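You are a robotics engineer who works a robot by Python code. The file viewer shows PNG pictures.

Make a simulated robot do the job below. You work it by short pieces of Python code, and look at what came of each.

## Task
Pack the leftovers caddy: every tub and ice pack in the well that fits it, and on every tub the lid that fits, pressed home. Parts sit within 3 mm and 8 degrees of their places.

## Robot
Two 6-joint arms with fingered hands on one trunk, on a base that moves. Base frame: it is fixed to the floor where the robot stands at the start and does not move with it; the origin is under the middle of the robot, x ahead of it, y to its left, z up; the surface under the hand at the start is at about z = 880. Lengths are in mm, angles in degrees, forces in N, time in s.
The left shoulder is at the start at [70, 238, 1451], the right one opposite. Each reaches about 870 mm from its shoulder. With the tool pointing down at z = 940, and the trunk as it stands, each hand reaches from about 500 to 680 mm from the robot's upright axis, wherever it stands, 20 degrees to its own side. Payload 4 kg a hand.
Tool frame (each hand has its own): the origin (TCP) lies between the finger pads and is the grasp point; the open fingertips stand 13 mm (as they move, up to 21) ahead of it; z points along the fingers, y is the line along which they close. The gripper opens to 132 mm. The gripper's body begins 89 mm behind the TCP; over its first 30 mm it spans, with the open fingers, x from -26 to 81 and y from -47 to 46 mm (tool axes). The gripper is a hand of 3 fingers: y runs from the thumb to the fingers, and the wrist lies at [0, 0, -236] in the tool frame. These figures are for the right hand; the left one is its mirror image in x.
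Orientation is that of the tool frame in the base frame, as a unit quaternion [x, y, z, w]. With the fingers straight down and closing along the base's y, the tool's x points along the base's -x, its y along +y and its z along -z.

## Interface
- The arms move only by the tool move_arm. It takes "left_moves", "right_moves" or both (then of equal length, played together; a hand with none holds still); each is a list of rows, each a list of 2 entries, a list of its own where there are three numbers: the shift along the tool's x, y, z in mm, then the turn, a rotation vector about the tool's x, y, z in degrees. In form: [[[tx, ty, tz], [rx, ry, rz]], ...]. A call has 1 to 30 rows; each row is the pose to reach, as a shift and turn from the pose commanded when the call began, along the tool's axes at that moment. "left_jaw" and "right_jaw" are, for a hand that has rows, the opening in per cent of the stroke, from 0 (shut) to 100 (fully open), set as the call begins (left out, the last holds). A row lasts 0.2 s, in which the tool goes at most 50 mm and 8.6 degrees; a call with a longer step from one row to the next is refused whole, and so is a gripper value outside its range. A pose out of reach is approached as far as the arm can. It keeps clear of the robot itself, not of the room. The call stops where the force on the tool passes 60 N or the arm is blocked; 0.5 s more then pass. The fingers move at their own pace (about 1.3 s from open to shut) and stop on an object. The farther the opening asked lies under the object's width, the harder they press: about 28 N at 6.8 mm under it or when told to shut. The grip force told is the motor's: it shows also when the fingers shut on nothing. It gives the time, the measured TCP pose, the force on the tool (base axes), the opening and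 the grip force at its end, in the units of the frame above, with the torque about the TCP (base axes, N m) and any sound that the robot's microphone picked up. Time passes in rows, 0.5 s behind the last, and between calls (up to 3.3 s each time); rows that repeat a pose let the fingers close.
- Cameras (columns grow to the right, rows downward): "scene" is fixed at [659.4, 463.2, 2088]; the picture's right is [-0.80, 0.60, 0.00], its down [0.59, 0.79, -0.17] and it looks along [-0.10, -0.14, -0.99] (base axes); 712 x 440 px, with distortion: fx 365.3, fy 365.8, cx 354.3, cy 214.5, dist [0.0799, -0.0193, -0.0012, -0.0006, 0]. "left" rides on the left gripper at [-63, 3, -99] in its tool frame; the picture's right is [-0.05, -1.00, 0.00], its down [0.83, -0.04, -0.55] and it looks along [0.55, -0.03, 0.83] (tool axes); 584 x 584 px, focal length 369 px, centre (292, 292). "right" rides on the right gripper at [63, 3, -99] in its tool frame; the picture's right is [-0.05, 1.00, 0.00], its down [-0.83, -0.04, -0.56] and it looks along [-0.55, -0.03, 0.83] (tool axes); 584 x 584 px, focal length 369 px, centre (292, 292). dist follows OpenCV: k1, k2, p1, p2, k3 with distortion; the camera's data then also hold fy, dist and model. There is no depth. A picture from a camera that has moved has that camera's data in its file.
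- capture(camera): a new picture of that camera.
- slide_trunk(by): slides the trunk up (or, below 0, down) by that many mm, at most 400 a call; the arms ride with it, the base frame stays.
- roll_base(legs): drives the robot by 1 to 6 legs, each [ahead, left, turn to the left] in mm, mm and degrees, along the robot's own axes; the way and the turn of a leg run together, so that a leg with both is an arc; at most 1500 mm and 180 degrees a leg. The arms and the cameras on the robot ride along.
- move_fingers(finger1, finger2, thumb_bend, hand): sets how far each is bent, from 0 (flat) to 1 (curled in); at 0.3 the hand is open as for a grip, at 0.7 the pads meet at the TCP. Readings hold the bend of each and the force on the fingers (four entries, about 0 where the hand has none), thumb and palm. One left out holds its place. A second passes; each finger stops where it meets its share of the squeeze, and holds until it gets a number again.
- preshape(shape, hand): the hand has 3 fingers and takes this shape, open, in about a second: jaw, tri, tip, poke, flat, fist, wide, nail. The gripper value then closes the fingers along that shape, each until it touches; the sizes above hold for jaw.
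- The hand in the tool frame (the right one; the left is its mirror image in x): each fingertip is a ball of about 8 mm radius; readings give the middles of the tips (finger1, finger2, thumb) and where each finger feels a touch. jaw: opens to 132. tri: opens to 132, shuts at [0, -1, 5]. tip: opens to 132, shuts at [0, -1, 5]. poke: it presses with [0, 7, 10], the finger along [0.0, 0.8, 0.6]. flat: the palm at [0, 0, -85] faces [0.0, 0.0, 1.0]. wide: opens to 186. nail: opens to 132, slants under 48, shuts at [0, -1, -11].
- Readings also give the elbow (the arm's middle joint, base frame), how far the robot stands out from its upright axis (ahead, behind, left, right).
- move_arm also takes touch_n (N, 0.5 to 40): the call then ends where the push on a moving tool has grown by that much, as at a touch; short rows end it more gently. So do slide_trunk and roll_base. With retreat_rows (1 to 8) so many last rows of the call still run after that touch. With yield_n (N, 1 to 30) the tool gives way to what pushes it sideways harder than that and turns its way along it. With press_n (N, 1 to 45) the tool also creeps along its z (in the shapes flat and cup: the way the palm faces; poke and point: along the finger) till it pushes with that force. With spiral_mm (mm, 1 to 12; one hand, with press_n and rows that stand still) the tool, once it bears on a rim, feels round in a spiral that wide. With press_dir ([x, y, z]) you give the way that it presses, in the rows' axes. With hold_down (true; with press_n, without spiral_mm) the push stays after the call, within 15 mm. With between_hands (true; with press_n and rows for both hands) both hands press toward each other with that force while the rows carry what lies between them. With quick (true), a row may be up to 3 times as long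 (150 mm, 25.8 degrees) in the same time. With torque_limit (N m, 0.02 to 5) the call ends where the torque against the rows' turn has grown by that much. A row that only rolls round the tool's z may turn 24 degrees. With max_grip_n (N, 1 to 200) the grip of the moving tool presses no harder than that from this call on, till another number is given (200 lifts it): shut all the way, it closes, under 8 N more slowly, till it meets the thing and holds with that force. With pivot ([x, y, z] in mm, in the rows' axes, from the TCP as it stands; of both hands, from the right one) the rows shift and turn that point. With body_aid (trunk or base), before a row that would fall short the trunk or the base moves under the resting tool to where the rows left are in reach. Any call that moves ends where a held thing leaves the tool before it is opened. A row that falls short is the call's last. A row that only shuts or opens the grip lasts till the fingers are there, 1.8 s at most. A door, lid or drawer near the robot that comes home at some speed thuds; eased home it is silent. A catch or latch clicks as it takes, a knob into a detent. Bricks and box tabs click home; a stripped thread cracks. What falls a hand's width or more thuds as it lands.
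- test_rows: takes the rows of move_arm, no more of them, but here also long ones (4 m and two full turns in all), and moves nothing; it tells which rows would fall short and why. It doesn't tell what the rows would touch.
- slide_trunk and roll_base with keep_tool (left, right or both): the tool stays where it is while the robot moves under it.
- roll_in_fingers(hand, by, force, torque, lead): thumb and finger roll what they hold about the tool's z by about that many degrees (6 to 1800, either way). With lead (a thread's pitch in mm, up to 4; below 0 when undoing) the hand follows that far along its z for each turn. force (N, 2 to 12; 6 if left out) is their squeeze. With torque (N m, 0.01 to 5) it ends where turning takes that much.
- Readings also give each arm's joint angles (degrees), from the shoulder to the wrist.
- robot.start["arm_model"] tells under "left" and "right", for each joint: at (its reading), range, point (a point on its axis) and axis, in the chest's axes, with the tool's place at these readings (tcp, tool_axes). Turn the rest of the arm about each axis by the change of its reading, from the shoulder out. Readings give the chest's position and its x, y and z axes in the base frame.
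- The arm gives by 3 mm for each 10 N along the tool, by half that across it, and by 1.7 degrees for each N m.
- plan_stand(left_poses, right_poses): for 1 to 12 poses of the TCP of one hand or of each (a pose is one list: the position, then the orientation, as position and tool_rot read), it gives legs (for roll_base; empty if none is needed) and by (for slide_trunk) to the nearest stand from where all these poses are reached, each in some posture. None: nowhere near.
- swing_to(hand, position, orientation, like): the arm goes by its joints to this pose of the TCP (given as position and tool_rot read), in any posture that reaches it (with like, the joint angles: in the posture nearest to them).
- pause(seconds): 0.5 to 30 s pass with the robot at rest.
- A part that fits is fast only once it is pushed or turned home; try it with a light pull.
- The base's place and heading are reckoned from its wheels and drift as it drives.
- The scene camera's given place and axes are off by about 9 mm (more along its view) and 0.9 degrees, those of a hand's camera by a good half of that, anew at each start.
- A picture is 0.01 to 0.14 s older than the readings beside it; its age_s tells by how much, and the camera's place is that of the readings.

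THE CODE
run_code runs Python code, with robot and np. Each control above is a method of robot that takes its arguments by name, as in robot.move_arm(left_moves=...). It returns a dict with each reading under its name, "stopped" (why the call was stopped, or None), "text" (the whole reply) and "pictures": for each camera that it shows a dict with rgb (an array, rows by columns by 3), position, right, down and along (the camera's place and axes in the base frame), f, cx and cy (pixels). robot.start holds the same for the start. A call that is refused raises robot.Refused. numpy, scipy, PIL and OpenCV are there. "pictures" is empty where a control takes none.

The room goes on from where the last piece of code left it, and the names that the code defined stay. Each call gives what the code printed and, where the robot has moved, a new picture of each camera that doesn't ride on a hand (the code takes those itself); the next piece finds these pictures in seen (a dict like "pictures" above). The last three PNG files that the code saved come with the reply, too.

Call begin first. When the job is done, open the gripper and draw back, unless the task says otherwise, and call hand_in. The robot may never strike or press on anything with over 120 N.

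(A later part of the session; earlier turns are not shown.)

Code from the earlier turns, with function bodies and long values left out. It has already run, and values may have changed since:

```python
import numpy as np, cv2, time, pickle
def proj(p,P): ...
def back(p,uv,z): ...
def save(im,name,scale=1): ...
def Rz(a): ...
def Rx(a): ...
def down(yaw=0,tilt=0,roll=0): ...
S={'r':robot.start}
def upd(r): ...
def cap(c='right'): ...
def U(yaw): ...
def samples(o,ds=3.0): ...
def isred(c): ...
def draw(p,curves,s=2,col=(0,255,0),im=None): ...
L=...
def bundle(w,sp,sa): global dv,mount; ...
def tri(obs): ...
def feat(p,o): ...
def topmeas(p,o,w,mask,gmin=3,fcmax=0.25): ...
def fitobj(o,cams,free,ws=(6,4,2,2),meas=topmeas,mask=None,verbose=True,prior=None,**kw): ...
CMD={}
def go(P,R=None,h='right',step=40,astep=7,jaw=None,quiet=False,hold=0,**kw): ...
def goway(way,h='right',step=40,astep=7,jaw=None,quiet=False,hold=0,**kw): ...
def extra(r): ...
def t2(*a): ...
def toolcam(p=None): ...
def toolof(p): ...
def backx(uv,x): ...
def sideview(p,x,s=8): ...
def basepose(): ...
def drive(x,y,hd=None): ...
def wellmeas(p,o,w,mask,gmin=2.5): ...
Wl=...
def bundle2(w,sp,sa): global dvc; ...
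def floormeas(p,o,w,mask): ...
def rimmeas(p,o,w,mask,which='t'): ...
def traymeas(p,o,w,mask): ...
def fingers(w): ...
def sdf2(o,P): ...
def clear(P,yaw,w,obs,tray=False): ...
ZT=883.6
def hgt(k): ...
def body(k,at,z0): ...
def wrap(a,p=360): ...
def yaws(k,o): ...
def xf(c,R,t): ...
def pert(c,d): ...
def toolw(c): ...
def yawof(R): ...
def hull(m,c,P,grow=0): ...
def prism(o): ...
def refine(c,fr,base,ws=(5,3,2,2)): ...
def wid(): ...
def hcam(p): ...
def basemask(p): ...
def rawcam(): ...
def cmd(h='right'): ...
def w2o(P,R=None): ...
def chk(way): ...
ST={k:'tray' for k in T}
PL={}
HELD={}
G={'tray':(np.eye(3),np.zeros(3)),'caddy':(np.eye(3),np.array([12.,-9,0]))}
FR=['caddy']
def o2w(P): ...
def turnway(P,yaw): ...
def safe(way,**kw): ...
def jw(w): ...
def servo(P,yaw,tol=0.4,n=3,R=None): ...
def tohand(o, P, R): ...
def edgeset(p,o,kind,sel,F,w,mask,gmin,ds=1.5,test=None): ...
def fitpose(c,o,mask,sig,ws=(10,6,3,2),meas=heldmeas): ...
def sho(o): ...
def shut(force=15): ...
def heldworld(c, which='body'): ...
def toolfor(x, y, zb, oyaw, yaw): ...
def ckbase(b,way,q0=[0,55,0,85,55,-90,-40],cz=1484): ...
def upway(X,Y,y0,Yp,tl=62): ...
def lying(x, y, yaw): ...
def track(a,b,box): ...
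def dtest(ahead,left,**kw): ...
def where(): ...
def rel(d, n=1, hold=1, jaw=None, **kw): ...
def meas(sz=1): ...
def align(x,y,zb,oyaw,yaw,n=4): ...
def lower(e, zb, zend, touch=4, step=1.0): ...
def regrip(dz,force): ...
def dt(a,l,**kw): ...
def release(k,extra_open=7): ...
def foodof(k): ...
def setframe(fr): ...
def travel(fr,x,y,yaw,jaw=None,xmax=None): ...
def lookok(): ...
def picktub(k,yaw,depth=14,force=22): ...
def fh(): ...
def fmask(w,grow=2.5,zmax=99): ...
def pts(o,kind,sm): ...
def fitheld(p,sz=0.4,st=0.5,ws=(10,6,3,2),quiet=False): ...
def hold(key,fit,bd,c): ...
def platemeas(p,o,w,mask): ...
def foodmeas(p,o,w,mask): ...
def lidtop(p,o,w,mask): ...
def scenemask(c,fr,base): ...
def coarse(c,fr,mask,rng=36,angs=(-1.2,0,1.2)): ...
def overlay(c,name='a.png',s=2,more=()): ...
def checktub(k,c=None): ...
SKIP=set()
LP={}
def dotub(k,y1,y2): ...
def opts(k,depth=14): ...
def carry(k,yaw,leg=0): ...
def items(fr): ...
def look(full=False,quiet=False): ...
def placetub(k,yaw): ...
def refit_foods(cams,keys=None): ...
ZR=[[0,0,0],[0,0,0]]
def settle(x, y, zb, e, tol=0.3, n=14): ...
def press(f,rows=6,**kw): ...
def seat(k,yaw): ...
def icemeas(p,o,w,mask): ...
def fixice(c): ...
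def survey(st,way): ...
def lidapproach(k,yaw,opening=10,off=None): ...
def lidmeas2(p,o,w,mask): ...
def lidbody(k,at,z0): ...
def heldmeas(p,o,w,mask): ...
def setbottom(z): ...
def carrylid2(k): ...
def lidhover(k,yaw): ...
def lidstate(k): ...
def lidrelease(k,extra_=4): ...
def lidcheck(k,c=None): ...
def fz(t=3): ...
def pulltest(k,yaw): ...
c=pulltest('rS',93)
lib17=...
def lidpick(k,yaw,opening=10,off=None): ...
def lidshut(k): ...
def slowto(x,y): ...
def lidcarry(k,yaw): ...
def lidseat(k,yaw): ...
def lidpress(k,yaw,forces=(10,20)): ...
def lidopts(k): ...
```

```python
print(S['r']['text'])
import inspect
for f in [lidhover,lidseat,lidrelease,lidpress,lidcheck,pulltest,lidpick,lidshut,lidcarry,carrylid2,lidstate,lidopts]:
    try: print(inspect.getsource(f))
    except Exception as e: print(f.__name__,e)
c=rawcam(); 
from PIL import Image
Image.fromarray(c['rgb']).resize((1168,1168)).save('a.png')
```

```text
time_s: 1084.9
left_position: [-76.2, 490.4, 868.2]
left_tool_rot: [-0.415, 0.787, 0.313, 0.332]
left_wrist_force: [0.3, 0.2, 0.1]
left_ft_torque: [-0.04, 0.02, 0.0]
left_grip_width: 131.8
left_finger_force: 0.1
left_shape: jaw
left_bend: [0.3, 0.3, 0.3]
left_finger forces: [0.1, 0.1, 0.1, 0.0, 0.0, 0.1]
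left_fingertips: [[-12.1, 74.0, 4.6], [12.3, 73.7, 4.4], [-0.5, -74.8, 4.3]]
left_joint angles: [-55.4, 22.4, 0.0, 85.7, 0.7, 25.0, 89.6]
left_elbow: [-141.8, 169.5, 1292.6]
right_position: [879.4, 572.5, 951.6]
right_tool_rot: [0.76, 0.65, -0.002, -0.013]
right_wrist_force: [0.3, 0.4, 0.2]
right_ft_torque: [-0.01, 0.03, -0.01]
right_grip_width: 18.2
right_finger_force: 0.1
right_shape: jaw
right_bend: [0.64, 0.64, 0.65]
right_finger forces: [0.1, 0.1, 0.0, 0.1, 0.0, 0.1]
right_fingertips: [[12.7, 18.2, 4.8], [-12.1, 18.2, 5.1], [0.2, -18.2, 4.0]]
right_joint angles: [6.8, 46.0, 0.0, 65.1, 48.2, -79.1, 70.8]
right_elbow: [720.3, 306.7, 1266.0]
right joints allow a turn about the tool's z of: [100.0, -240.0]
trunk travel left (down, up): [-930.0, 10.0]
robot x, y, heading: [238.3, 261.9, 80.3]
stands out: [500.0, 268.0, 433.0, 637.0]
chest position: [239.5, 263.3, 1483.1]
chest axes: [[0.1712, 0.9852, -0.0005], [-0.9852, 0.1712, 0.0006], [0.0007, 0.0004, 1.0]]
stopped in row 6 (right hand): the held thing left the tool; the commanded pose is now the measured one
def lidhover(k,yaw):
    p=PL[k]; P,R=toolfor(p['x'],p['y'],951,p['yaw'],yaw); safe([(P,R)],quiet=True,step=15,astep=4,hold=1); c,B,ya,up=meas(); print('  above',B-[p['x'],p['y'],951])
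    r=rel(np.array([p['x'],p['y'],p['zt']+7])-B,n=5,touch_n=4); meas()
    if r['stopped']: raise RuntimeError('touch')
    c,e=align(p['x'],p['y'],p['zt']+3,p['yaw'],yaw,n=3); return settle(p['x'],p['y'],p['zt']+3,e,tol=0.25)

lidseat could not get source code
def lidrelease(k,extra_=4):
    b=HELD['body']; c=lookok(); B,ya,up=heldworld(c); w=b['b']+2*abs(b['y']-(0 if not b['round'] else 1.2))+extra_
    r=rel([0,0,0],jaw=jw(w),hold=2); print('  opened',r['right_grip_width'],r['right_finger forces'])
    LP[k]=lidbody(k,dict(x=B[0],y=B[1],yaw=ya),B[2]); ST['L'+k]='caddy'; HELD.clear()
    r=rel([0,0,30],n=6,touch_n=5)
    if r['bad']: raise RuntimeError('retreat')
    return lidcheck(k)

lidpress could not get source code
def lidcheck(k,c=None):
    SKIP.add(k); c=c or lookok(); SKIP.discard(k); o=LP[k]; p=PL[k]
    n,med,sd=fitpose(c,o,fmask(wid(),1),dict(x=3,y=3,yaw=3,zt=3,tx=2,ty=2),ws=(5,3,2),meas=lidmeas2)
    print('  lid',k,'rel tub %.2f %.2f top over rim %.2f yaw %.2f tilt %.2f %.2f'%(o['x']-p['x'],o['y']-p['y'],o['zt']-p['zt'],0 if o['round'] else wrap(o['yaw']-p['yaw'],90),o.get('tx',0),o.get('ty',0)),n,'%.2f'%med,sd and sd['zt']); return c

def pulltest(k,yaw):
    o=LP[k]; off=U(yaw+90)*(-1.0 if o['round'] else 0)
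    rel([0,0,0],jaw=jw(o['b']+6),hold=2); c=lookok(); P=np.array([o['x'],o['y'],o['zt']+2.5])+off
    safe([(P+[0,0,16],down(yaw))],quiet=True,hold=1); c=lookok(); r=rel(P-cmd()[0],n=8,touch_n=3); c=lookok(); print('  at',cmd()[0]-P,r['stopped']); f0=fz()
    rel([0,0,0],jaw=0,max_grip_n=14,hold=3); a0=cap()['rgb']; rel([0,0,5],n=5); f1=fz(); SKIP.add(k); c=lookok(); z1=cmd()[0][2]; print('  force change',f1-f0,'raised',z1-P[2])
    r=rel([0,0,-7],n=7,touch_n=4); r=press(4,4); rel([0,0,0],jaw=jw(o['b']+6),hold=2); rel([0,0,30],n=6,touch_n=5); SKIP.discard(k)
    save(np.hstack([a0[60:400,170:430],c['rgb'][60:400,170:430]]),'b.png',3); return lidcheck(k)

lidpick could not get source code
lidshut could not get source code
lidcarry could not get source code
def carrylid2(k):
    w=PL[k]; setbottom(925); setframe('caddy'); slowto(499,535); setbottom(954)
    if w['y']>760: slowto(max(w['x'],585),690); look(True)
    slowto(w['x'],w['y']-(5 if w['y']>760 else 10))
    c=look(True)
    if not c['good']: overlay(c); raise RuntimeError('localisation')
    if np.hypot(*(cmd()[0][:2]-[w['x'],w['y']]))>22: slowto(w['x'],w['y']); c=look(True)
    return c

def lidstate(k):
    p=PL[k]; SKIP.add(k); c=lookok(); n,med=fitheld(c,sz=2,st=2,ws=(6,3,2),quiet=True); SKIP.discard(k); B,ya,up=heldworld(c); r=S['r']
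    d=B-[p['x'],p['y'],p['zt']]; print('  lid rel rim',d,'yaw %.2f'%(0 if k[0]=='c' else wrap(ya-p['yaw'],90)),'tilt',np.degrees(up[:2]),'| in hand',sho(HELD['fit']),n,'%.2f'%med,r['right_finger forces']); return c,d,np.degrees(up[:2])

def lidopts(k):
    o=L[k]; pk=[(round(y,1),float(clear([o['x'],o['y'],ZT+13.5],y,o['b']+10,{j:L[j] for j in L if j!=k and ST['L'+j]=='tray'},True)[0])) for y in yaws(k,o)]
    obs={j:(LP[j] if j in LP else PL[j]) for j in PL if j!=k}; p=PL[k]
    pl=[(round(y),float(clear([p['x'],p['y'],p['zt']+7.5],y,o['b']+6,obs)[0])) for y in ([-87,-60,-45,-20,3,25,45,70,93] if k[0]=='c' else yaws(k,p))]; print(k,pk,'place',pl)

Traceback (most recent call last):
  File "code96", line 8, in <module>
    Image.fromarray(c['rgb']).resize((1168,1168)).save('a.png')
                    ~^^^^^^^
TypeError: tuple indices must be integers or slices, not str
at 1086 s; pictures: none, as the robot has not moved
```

```python
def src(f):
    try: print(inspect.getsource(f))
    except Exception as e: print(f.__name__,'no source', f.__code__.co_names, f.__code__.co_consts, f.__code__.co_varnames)
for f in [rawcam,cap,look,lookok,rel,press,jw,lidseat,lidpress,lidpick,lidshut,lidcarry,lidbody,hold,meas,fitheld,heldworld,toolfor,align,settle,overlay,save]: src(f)
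c=cap(); 
Image.fromarray(c['rgb']).resize((1168,1168)).save('a.png')
```

```text
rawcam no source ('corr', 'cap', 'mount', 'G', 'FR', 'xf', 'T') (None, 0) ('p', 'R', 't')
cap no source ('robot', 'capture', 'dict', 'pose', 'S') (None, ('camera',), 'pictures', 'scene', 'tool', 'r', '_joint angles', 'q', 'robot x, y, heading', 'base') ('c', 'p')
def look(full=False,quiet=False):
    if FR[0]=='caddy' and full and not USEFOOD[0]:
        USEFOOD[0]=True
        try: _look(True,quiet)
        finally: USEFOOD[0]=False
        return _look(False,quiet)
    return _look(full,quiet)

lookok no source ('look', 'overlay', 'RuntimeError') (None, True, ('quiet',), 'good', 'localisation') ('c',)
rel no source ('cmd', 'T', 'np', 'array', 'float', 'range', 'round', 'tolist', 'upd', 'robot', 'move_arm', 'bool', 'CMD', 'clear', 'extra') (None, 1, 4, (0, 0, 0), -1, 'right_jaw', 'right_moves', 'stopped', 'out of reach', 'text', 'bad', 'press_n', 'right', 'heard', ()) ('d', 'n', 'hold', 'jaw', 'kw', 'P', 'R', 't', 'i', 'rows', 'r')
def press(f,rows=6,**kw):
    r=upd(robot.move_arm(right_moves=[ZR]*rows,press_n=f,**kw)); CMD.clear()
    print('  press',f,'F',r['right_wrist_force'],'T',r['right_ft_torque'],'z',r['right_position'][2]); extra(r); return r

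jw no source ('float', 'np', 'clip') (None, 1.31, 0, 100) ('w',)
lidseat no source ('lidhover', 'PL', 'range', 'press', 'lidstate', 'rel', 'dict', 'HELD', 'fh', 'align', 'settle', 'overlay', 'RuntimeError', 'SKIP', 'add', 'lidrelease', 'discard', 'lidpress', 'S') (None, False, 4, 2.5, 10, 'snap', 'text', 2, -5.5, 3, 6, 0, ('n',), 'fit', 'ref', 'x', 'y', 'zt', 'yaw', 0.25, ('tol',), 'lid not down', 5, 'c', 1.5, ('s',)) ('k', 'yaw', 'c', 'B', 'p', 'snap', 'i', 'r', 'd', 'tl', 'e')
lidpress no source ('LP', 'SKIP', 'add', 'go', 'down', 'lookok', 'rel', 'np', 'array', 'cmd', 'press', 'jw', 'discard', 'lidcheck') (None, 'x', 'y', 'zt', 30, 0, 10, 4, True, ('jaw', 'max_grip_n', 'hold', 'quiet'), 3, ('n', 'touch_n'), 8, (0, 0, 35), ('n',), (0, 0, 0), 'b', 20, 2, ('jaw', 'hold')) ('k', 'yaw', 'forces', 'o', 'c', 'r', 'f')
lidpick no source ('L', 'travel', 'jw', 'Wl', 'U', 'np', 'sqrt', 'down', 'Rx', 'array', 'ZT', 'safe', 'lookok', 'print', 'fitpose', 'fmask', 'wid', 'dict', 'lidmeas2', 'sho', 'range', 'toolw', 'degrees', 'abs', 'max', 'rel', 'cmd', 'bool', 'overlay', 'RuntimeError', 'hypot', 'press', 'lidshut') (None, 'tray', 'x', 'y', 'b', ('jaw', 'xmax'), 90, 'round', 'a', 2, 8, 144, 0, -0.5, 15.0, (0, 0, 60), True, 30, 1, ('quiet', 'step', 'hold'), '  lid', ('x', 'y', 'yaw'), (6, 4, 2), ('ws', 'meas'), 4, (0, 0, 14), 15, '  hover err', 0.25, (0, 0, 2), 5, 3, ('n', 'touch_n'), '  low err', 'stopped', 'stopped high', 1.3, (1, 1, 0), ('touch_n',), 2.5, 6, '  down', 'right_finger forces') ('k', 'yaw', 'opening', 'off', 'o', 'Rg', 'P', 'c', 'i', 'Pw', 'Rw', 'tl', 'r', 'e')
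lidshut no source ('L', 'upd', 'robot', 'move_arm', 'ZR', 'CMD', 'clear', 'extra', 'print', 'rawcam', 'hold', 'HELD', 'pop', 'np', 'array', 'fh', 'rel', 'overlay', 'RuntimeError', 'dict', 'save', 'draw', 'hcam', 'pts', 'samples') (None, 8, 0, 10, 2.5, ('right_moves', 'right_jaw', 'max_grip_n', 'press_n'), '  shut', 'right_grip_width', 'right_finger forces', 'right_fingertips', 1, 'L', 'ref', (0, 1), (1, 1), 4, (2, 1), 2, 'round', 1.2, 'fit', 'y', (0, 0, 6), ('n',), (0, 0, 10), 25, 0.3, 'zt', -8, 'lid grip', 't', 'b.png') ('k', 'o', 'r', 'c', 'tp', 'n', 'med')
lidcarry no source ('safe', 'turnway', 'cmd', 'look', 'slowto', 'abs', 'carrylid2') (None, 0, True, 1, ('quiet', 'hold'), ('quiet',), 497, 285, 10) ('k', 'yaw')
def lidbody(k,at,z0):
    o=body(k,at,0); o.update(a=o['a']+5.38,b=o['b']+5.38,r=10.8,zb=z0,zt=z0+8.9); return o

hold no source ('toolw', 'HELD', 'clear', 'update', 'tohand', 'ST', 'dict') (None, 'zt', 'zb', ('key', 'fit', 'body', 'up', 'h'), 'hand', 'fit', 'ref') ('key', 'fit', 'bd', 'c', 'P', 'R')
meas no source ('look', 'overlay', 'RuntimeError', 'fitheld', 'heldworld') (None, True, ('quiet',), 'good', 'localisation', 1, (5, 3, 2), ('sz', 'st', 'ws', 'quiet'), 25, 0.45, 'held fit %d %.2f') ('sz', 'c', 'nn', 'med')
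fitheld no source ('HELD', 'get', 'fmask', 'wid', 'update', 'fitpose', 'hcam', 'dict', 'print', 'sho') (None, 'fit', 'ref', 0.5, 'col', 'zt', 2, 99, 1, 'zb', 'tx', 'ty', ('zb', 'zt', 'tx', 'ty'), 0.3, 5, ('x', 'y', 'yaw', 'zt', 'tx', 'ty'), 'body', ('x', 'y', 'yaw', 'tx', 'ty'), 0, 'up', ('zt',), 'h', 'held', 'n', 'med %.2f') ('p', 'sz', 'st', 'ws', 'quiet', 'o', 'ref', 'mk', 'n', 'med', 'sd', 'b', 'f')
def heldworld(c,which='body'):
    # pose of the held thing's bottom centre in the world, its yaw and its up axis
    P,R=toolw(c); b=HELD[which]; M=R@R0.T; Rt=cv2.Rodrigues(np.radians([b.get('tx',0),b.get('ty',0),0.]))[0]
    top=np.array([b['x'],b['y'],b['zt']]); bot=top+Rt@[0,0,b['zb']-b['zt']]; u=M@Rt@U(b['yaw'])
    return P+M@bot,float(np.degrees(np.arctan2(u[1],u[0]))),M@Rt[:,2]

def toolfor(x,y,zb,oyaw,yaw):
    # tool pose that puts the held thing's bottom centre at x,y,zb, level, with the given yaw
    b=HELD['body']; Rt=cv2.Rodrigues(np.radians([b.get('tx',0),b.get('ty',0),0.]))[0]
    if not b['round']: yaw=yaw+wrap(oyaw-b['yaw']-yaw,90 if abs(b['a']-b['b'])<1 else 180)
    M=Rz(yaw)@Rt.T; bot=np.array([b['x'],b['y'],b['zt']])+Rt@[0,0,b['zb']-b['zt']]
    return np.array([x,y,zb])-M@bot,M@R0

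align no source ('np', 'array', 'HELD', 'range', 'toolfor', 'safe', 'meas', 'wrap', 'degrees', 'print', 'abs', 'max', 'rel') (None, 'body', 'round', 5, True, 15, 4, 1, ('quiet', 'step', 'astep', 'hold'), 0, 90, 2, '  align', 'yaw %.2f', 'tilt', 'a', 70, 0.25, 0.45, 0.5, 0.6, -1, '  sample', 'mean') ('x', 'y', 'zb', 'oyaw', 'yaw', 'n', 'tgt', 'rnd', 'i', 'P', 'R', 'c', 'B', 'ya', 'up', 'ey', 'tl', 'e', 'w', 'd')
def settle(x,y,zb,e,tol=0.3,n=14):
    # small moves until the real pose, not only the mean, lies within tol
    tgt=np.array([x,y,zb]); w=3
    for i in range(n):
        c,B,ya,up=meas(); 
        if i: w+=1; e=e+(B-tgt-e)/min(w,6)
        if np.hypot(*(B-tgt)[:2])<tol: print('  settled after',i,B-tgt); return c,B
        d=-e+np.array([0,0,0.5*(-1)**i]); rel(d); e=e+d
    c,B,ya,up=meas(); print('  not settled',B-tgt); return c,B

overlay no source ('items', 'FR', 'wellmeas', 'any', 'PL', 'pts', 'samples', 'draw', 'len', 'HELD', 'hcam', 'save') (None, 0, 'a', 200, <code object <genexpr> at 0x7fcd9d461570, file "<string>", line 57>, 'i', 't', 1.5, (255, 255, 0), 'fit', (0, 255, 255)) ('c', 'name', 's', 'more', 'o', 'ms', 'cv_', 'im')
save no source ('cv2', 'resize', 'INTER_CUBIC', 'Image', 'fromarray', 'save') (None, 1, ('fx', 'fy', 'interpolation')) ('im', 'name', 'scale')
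at 1086 s; pictures: a.png
```

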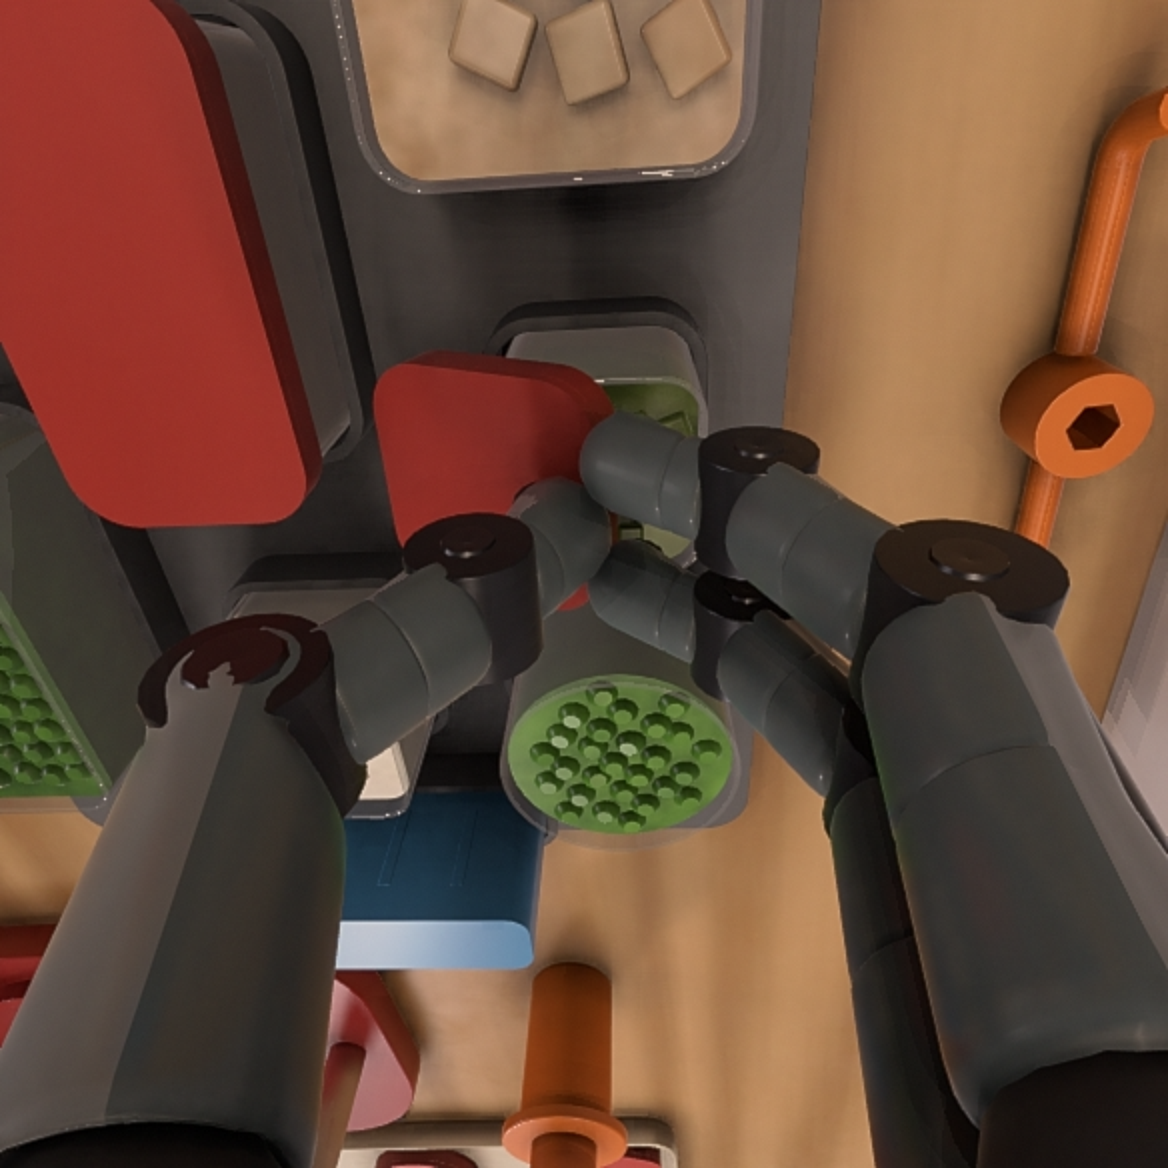

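```python
r=upd(robot.pause(seconds=0.5)); print(r['right_position'],r['right_wrist_force'],r['right_grip_width'],r['right_finger forces'],r['right_fingertips']); extra(r)
print([l for l in r['text'].split('\n') if 'touch' in l or 'heard' in l])
HB=dict(HELD); HELD.clear(); SKIP.add('sS'); CMD.clear()
c=lookok(); P,R=toolw(c); print(P,R, cmd())
print(PL['sS'], PL['rS'], LP)
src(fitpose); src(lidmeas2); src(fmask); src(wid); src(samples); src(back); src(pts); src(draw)
save(c['rgb'][130:350,140:400],'a.png',5)
sc=robot.capture(camera='scene')['pictures']['scene']; save(sc['rgb'],'s.png',2)
```

```text
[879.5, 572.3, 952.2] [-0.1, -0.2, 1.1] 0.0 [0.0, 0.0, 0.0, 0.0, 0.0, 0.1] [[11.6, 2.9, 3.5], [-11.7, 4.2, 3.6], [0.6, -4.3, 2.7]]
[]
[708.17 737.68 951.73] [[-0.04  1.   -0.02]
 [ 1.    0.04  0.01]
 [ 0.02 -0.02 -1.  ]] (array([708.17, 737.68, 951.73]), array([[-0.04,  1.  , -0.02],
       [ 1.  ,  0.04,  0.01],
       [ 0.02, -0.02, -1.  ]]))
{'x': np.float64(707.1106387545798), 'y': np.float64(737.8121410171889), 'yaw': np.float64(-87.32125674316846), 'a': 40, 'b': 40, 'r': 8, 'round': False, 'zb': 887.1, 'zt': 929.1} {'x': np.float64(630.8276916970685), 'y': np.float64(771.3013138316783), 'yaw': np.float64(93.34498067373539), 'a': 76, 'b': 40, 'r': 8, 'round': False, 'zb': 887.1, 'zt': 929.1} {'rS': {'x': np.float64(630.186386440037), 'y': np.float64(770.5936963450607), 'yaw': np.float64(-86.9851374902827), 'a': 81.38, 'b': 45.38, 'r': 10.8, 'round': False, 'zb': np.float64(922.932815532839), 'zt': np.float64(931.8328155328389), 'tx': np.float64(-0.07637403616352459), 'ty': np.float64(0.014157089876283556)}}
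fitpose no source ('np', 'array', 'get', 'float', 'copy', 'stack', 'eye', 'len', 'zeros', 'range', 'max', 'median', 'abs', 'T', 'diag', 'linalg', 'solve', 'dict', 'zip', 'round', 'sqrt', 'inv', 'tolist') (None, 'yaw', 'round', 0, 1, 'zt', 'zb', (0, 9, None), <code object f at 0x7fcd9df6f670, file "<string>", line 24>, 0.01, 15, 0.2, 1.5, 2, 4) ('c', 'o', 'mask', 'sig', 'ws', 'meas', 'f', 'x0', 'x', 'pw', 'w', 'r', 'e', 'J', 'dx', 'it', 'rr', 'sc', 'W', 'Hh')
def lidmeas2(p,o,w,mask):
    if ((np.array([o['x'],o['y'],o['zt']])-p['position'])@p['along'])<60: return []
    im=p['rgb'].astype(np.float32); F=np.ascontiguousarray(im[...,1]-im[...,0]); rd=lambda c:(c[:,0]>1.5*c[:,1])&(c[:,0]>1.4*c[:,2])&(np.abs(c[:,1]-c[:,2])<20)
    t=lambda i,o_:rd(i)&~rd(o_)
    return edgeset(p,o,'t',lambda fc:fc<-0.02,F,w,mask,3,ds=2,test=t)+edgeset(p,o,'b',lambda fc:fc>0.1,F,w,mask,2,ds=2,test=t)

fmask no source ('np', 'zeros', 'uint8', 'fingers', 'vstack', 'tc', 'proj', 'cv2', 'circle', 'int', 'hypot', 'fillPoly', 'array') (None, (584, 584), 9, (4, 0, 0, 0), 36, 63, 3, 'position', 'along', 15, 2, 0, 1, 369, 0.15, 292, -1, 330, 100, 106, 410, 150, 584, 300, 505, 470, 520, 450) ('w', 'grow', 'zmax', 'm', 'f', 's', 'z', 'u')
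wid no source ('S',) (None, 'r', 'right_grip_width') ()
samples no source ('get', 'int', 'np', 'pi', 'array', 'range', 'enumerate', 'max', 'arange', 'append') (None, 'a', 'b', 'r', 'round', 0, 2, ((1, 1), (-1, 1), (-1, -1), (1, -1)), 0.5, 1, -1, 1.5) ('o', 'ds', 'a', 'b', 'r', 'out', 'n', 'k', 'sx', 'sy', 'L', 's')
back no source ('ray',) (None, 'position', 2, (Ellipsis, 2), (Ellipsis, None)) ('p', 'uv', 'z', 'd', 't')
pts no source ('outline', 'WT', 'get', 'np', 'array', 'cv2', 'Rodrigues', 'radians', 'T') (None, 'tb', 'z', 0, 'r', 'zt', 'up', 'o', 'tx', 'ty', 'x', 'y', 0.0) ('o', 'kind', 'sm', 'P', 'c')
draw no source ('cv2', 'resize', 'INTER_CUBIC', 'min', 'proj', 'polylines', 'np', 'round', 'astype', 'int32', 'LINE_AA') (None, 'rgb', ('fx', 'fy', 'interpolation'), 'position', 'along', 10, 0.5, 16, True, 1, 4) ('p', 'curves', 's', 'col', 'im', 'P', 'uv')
at 1086 s; pictures: scene, a.png, s.png
```

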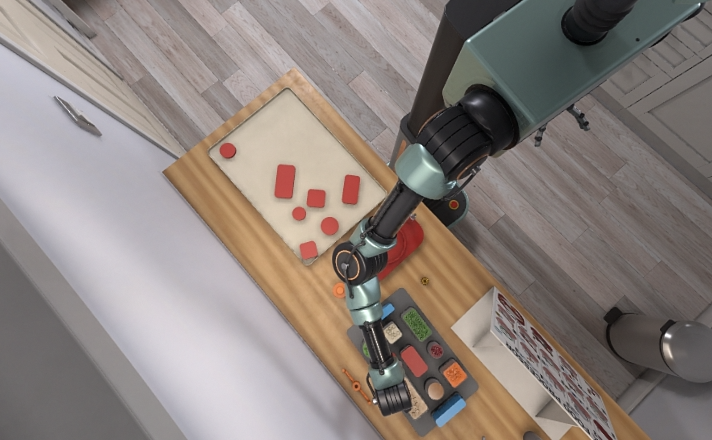

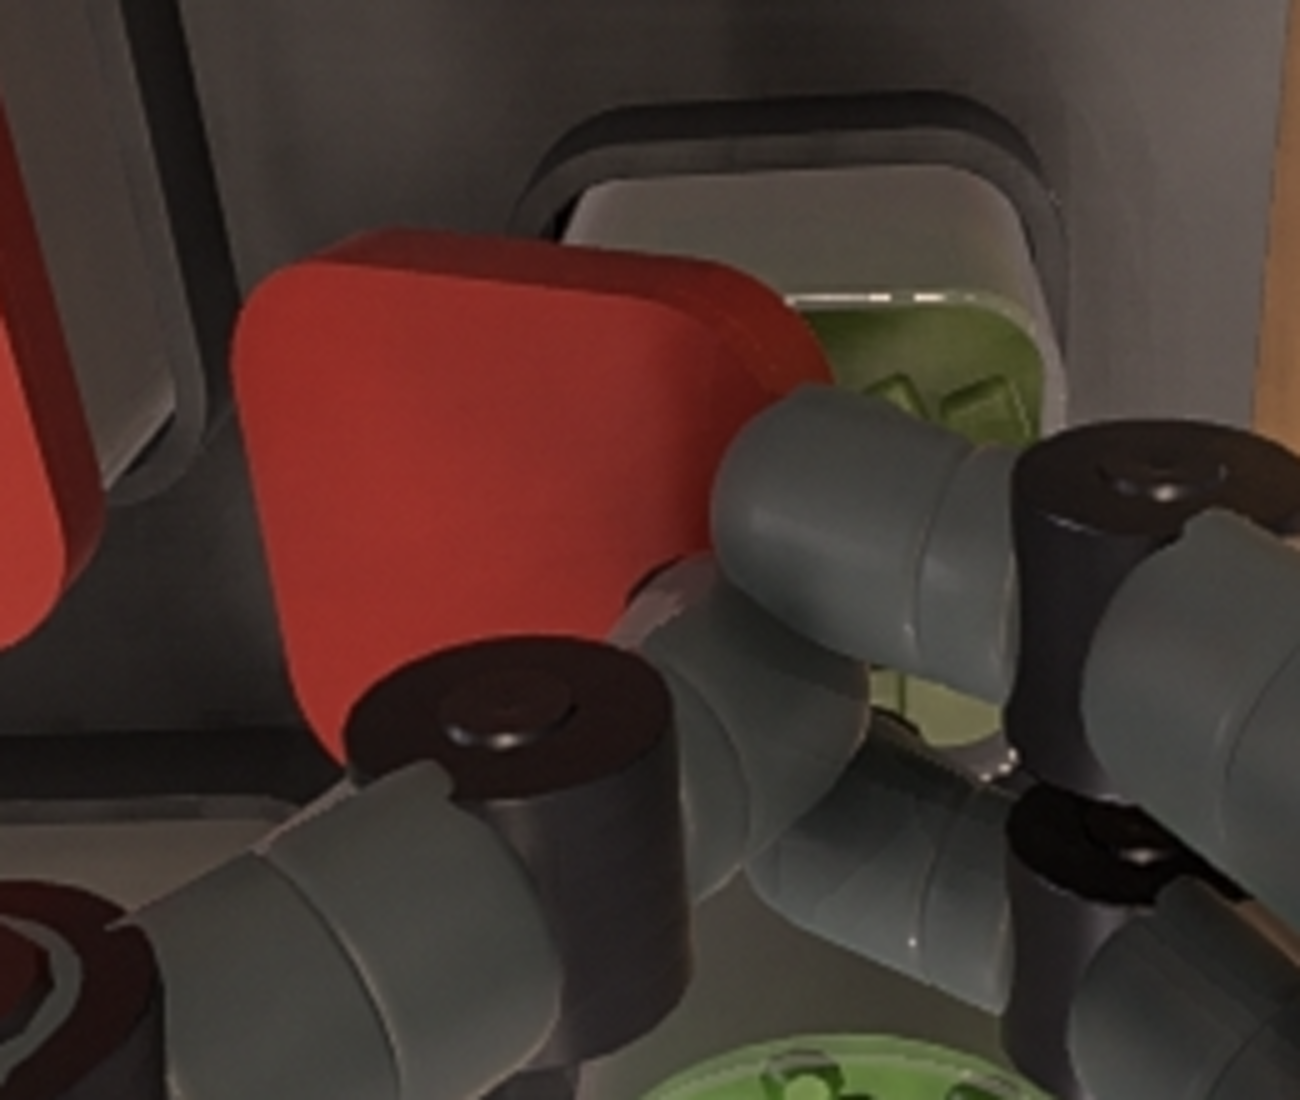

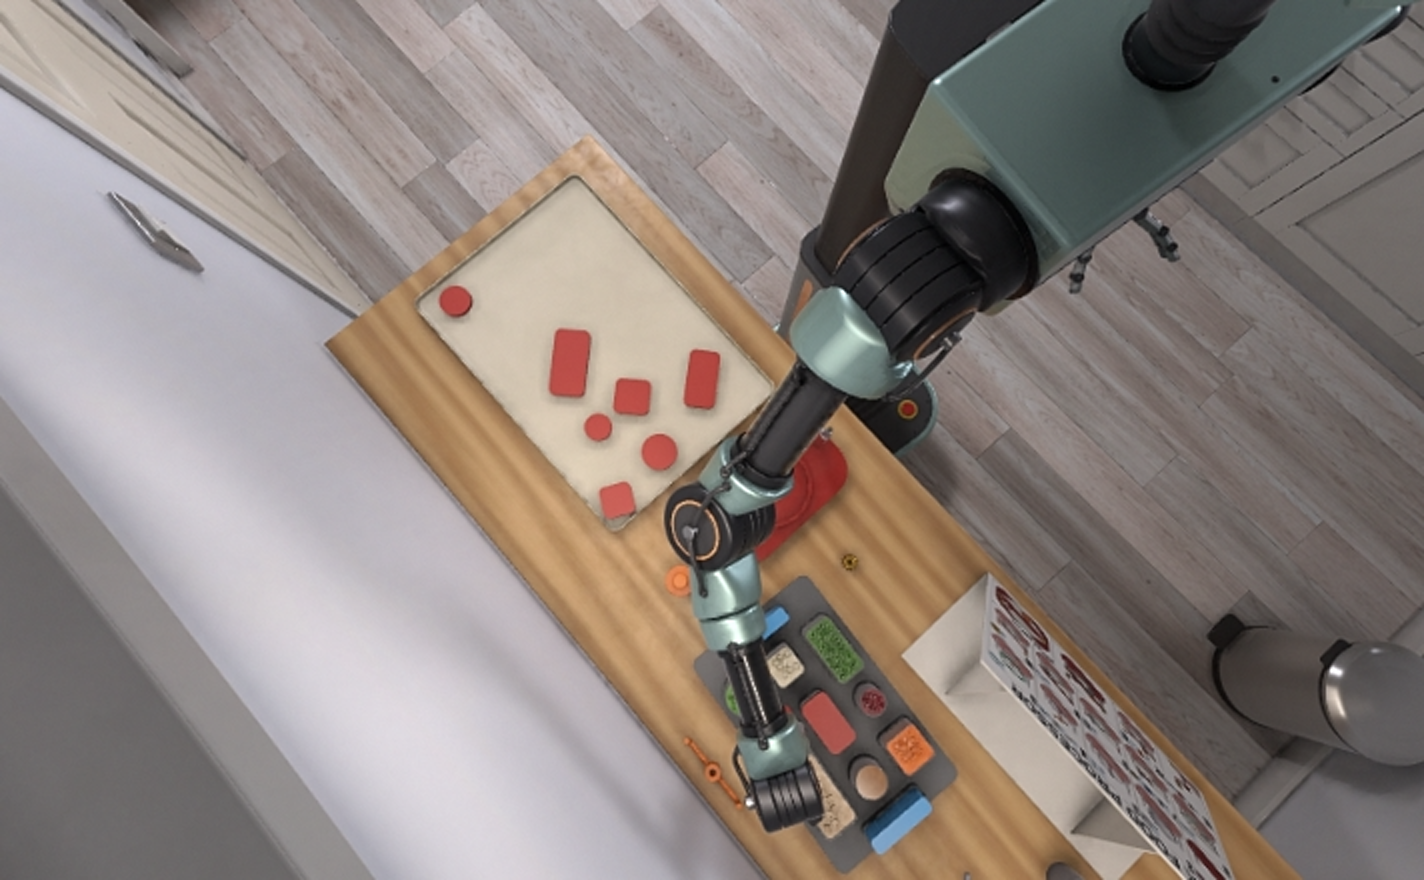

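```python
from scipy.optimize import least_squares
from scipy.spatial import cKDTree
Z=lambda P_:np.array(P_,float)/5+[140,130]-0.4
top=Z([(300,265),(262,285),(238,325),(233,370),(250,470),(270,590),(290,695),(308,735),(335,762),(400,270),(500,282),(600,293),(660,301),(700,316)])
bot=Z([(390,230),(450,234),(550,244),(650,254),(720,263),(770,287),(805,325),(830,370)])
o=lidbody('sS',dict(x=683,y=738,yaw=-87),929)
sm=samples(o,0.3)
def res(x):
    o.update(x=x[0],y=x[1],zt=x[2],zb=x[2]-8.9,yaw=x[3],tx=x[4],ty=x[5])
    return np.r_[cKDTree(proj(c,pts(o,'t',sm))).query(top)[0],cKDTree(proj(c,pts(o,'b',sm))).query(bot)[0]]
best=[]
for ty in (-30,-15,0,15):
  for tx in (-10,0,10):
    s=least_squares(res,[683,738,938,-87,tx,ty],diff_step=None,x_scale=1,jac='3-point',loss='soft_l1'); best.append((s.cost,s.x))
best.sort(key=lambda b:b[0])
for b in best[:6]: print(b)
print(res(best[0][1])); print(o)
im=draw(c,[pts(o,'t',sm),pts(o,'b',sm),pts(PL['sS'],'t',samples(PL['sS'],1))],5,(255,255,0)); save(im[650:1750,700:2000],'a.png',1)
tp=np.array(r['right_fingertips']); print(P+tp@R.T)
```

```text
(np.float64(0.9285800578200432), array([687.09, 736.6 , 930.17, -89.26,   0.19, -20.59]))
(np.float64(0.9578313792685047), array([686.9 , 736.18, 928.67, -89.73,   0.5 , -18.99]))
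(np.float64(0.9836730626879466), array([687.13, 736.76, 930.74, -88.56,   0.15, -21.17]))
(np.float64(1.008251404178053), array([686.96, 736.57, 929.94, -88.99,   0.24, -20.7 ]))
(np.float64(1.1768343826271397), array([686.91, 736.23, 928.87, -89.1 ,   0.62, -19.16]))
(np.float64(1.2739832052070479), array([686.78, 735.84, 927.53, -90.22,   0.55, -17.83]))
[0.08 0.21 0.19 0.24 0.29 0.04 0.24 0.53 0.25 0.21 0.19 0.15 0.23 0.41 0.36 0.31 0.19 0.32 0.33 0.35 0.46 0.42]
{'x': np.float64(687.0910178417839), 'y': np.float64(736.604009042279), 'yaw': np.float64(-89.26351747911606), 'a': 45.38, 'b': 45.38, 'r': 10.8, 'round': False, 'zb': np.float64(921.2697907696703), 'zt': np.float64(930.1697907696703), 'tx': np.float64(0.1866853497597975), 'ty': np.float64(-20.58605673841481)}
[[710.5  749.45 948.35]
 [712.76 726.23 947.85]
 [703.78 738.15 949.15]]
at 1086 s; pictures: a.png
```

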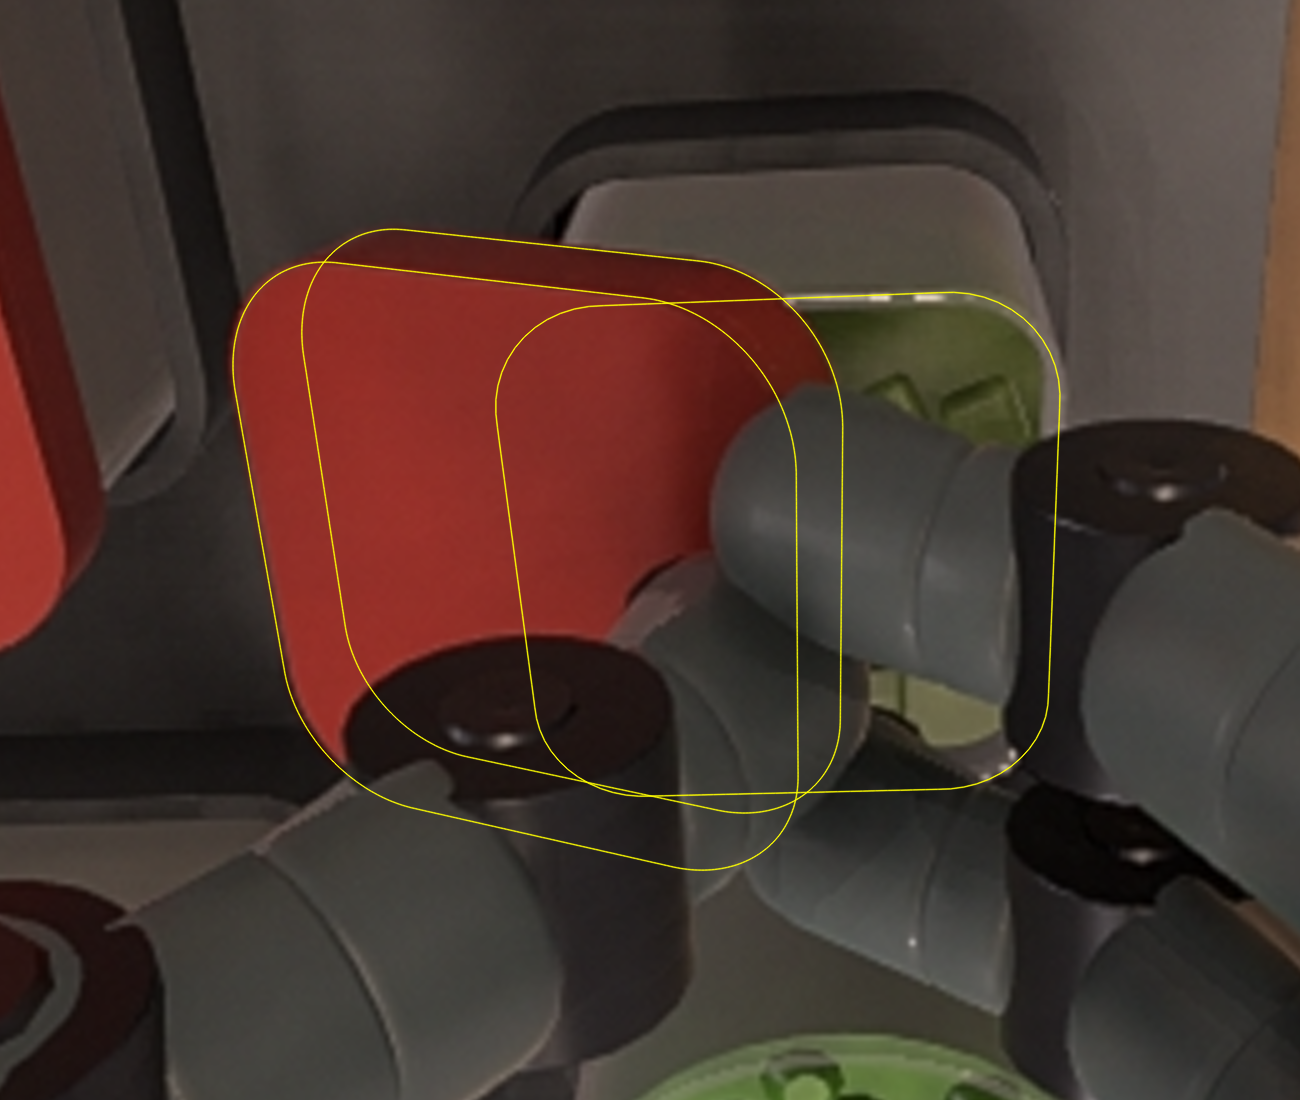

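```python
LO=dict(o)
def lstate(o,k,name='a.png',crop=(110,350,130,420),ws=(6,4,2)):
    c=lookok(); n,med,sd=fitpose(c,o,fmask(wid(),1),dict(x=3,y=3,yaw=3,zt=3,tx=4,ty=4),ws=ws,meas=lidmeas2); p=PL[k]
    print('  lid rel',np.round([o['x']-p['x'],o['y']-p['y'],o['zt']-p['zt']],2),'yaw %.1f'%wrap(o['yaw']-p['yaw'],90),'tilt %.1f %.1f'%(o['tx'],o['ty']),n,'%.2f'%med,'tool',toolw(c)[0],S['r']['right_wrist_force'])
    sm=samples(o,1); im=draw(c,[pts(o,'t',sm),pts(o,'b',sm),pts(p,'t',samples(p,1))],4,(255,255,0)); save(im[crop[0]*4:crop[1]*4,crop[2]*4:crop[3]*4],name,1); return c
r=press(2,4); c=lstate(LO,'sS','a.png')
r=rel([5,0.4,0],n=5,press_n=2); print(r['stopped']); LO['x']+=5; c=lstate(LO,'sS','b.png',ws=(10,6,4,2))
```

```text
press 2 F [-0.1, 0.9, 1.6] T [0.01, -0.01, -0.02] z 952.2
  lid rel [-19.87  -1.     1.82] yaw -1.5 tilt 1.6 -21.5 37 0.10 tool [708.15 737.59 951.68] [-0.1, 0.9, 1.6]
None
  lid rel [-14.88  -2.73   2.26] yaw -0.9 tilt 1.2 -21.4 11 0.82 tool [712.34 737.93 952.34] [-1.3, 0.7, 3.1]
at 1089 s; pictures: scene, a.png, b.png
```

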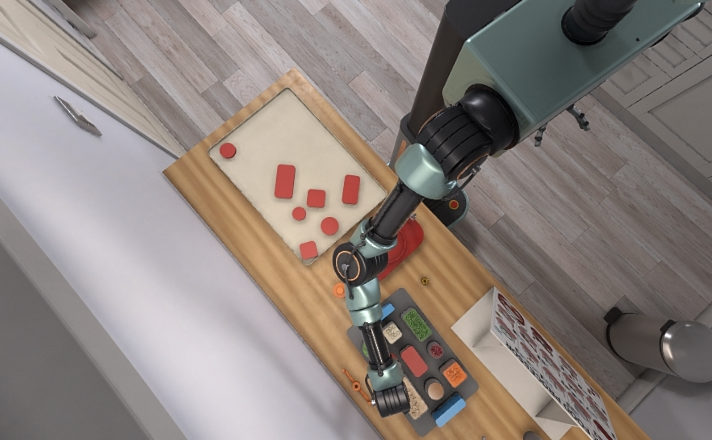

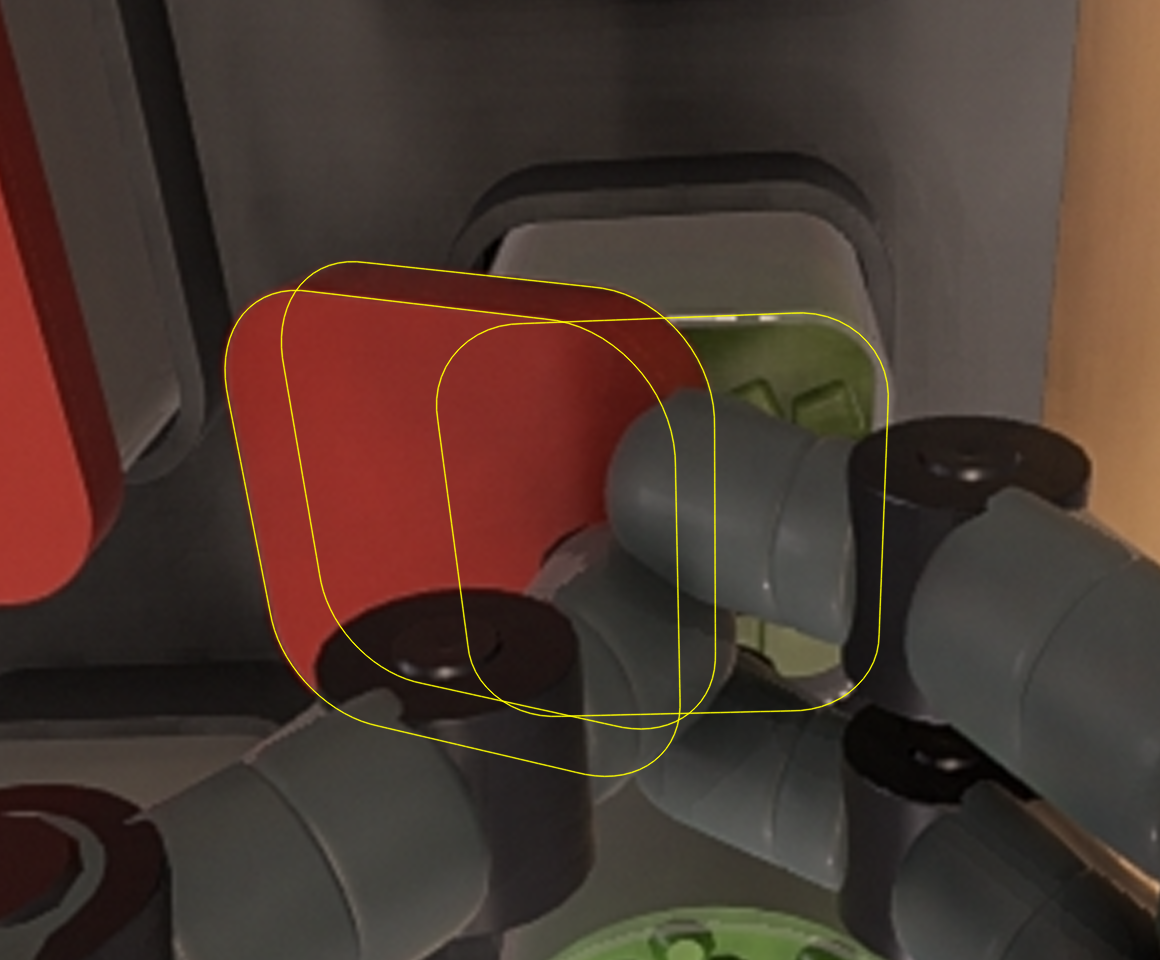

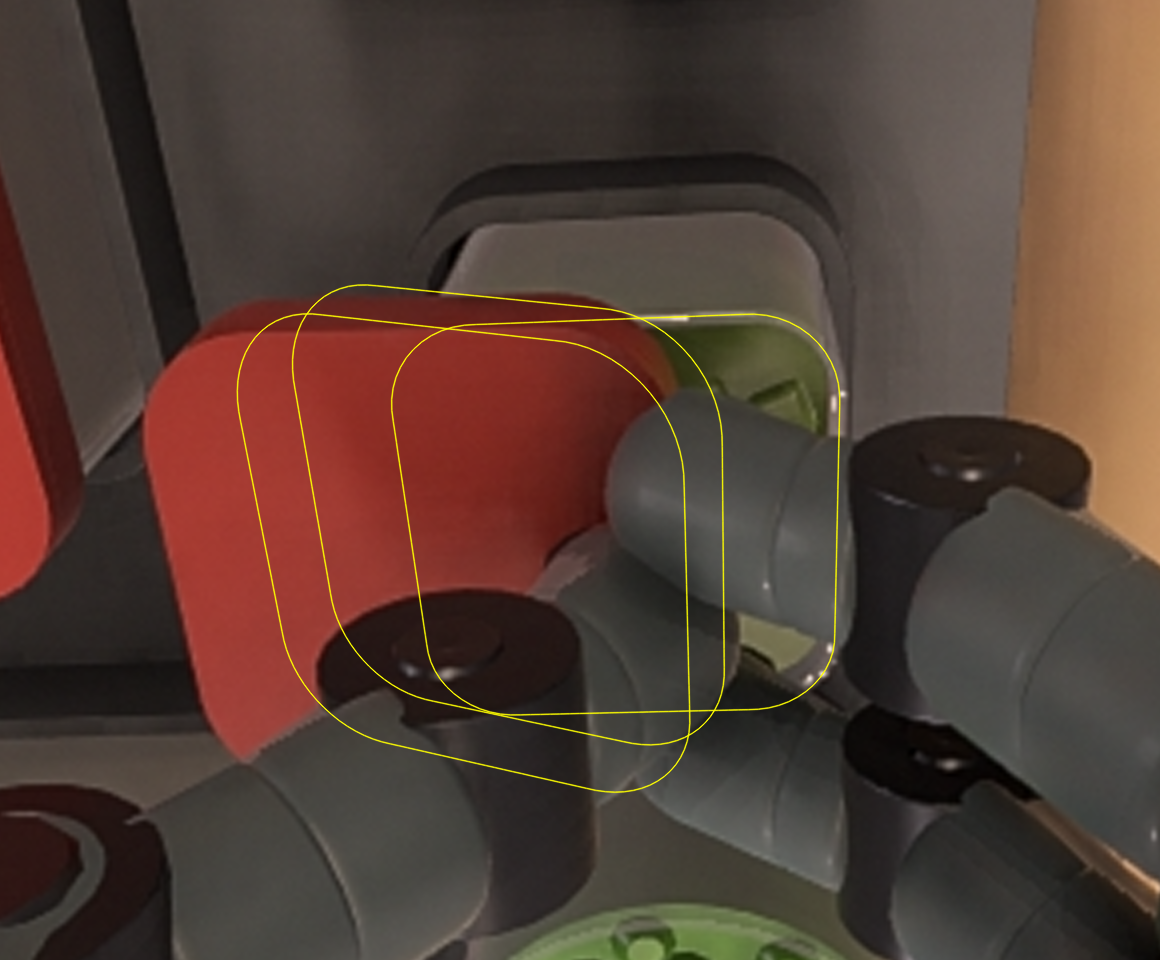

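```python
def multifit(c,o,starts,ws=(8,5,3,2)):
    out=[]
    for s in starts:
        q=dict(o); q.update(s); q['zb']=q['zt']-8.9
        try: n,med,sd=fitpose(c,q,fmask(wid(),1),dict(x=3,y=3,yaw=3,zt=3,tx=4,ty=4),ws=ws,meas=lidmeas2)
        except Exception as e: continue
        out.append((-(n*(med<0.3))+med,q,n,med))
    out.sort(key=lambda t:t[0]); o.update(out[0][1]); return out
out=multifit(c,LO,[dict(x=x,y=737,zt=z,tx=0,ty=ty,yaw=-88) for x in (687,689,691,693) for z,ty in ((938,0),(936,-6))])
for t in out: print(t[2],round(t[3],2),sho(t[1]))
c=lstate(LO,'sS','a.png'); print(S['r']['right_finger forces'],S['r']['right_fingertips'])
```

```text
35 0.05 x 690.24 y 737.20 zt 938.91 yaw -88.53 tx 0.09 ty -0.02
35 0.05 x 690.17 y 737.15 zt 938.71 yaw -88.51 tx 0.03 ty 0.03
35 0.06 x 690.20 y 737.18 zt 938.81 yaw -88.52 tx 0.06 ty 0.00
35 0.06 x 690.27 y 737.23 zt 939.00 yaw -88.54 tx 0.12 ty -0.05
35 0.09 x 690.19 y 737.35 zt 939.29 yaw -88.27 tx -0.47 ty -1.30
35 0.09 x 690.12 y 737.30 zt 939.10 yaw -88.22 tx -0.61 ty -1.31
35 0.09 x 690.07 y 737.27 zt 938.99 yaw -88.19 tx -0.69 ty -1.35
35 0.09 x 690.16 y 737.32 zt 939.18 yaw -88.25 tx -0.55 ty -1.29
  lid rel [-16.84  -0.57   9.94] yaw -1.2 tilt 0.2 -0.1 36 0.07 tool [712.33 737.92 952.34] [-1.3, 0.7, 3.1]
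[0.1, 0.1, 0.0, 0.0, 0.1, 0.0] [[11.6, 2.9, 3.5], [-11.7, 4.2, 3.6], [-0.2, -2.9, 2.9]]
at 1089 s; pictures: a.png
```

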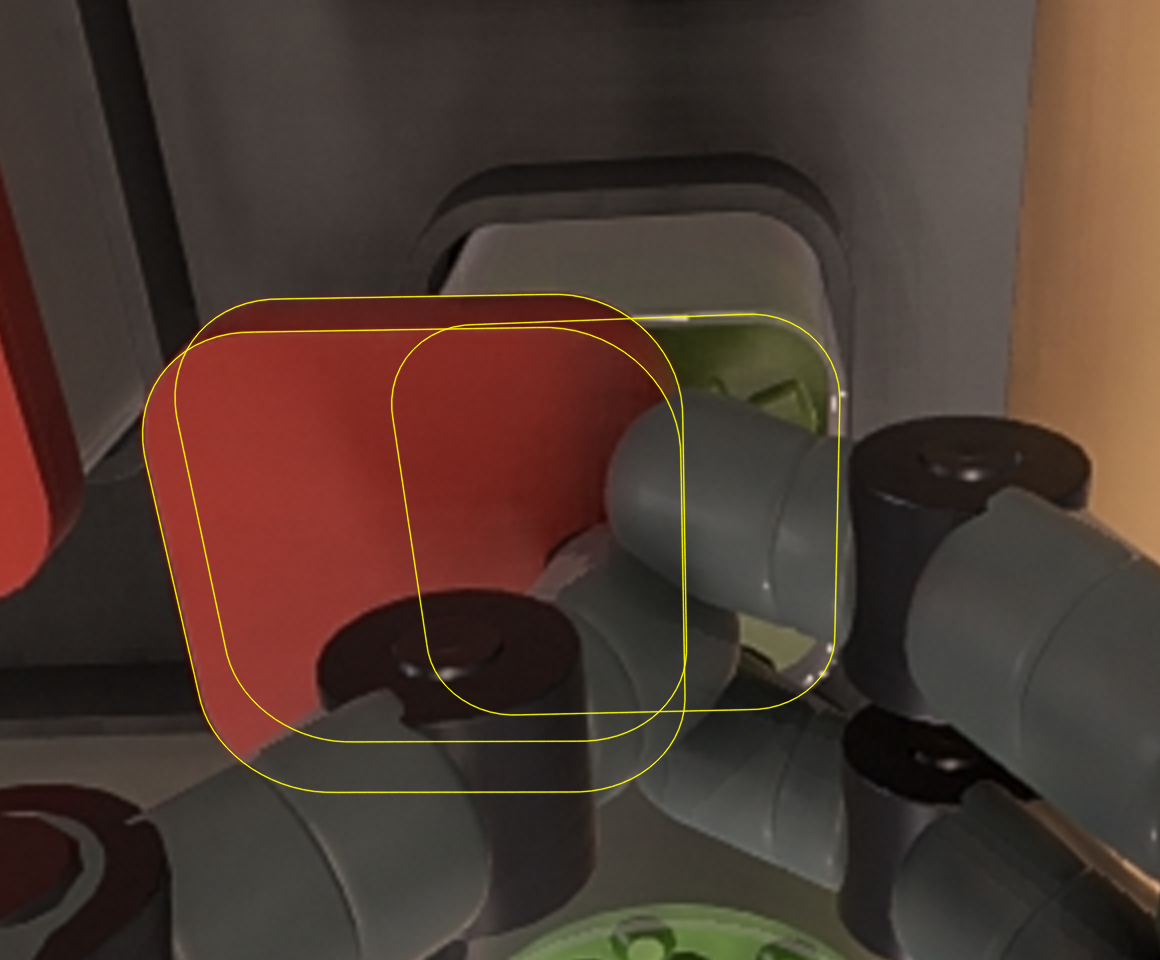

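```python
r=rel([9,0.3,0],n=9,press_n=2); print(r['stopped'],r['right_wrist_force']); c=lookok()
out=multifit(c,LO,[dict(x=x,y=737.5,zt=z,tx=0,ty=ty,yaw=-88) for x in (694,696.5,699,701) for z,ty in ((938.5,0),(935,-10))])
c=lstate(LO,'sS','a.png'); print(S['r']['right_finger forces'],S['r']['right_fingertips'])
```

```text
None [-0.7, 0.4, 3.4]
  lid rel [-7.28 -0.24  9.91] yaw -1.1 tilt -0.3 -0.4 37 0.05 tool [721.97 738.24 952.23] [-0.7, 0.4, 3.4]
[0.0, 0.0, 0.0, 0.1, 0.0, 0.0] [[11.6, 2.9, 3.5], [-11.7, 4.2, 3.6], [-0.2, -2.9, 2.9]]
at 1091 s; pictures: scene, a.png
```

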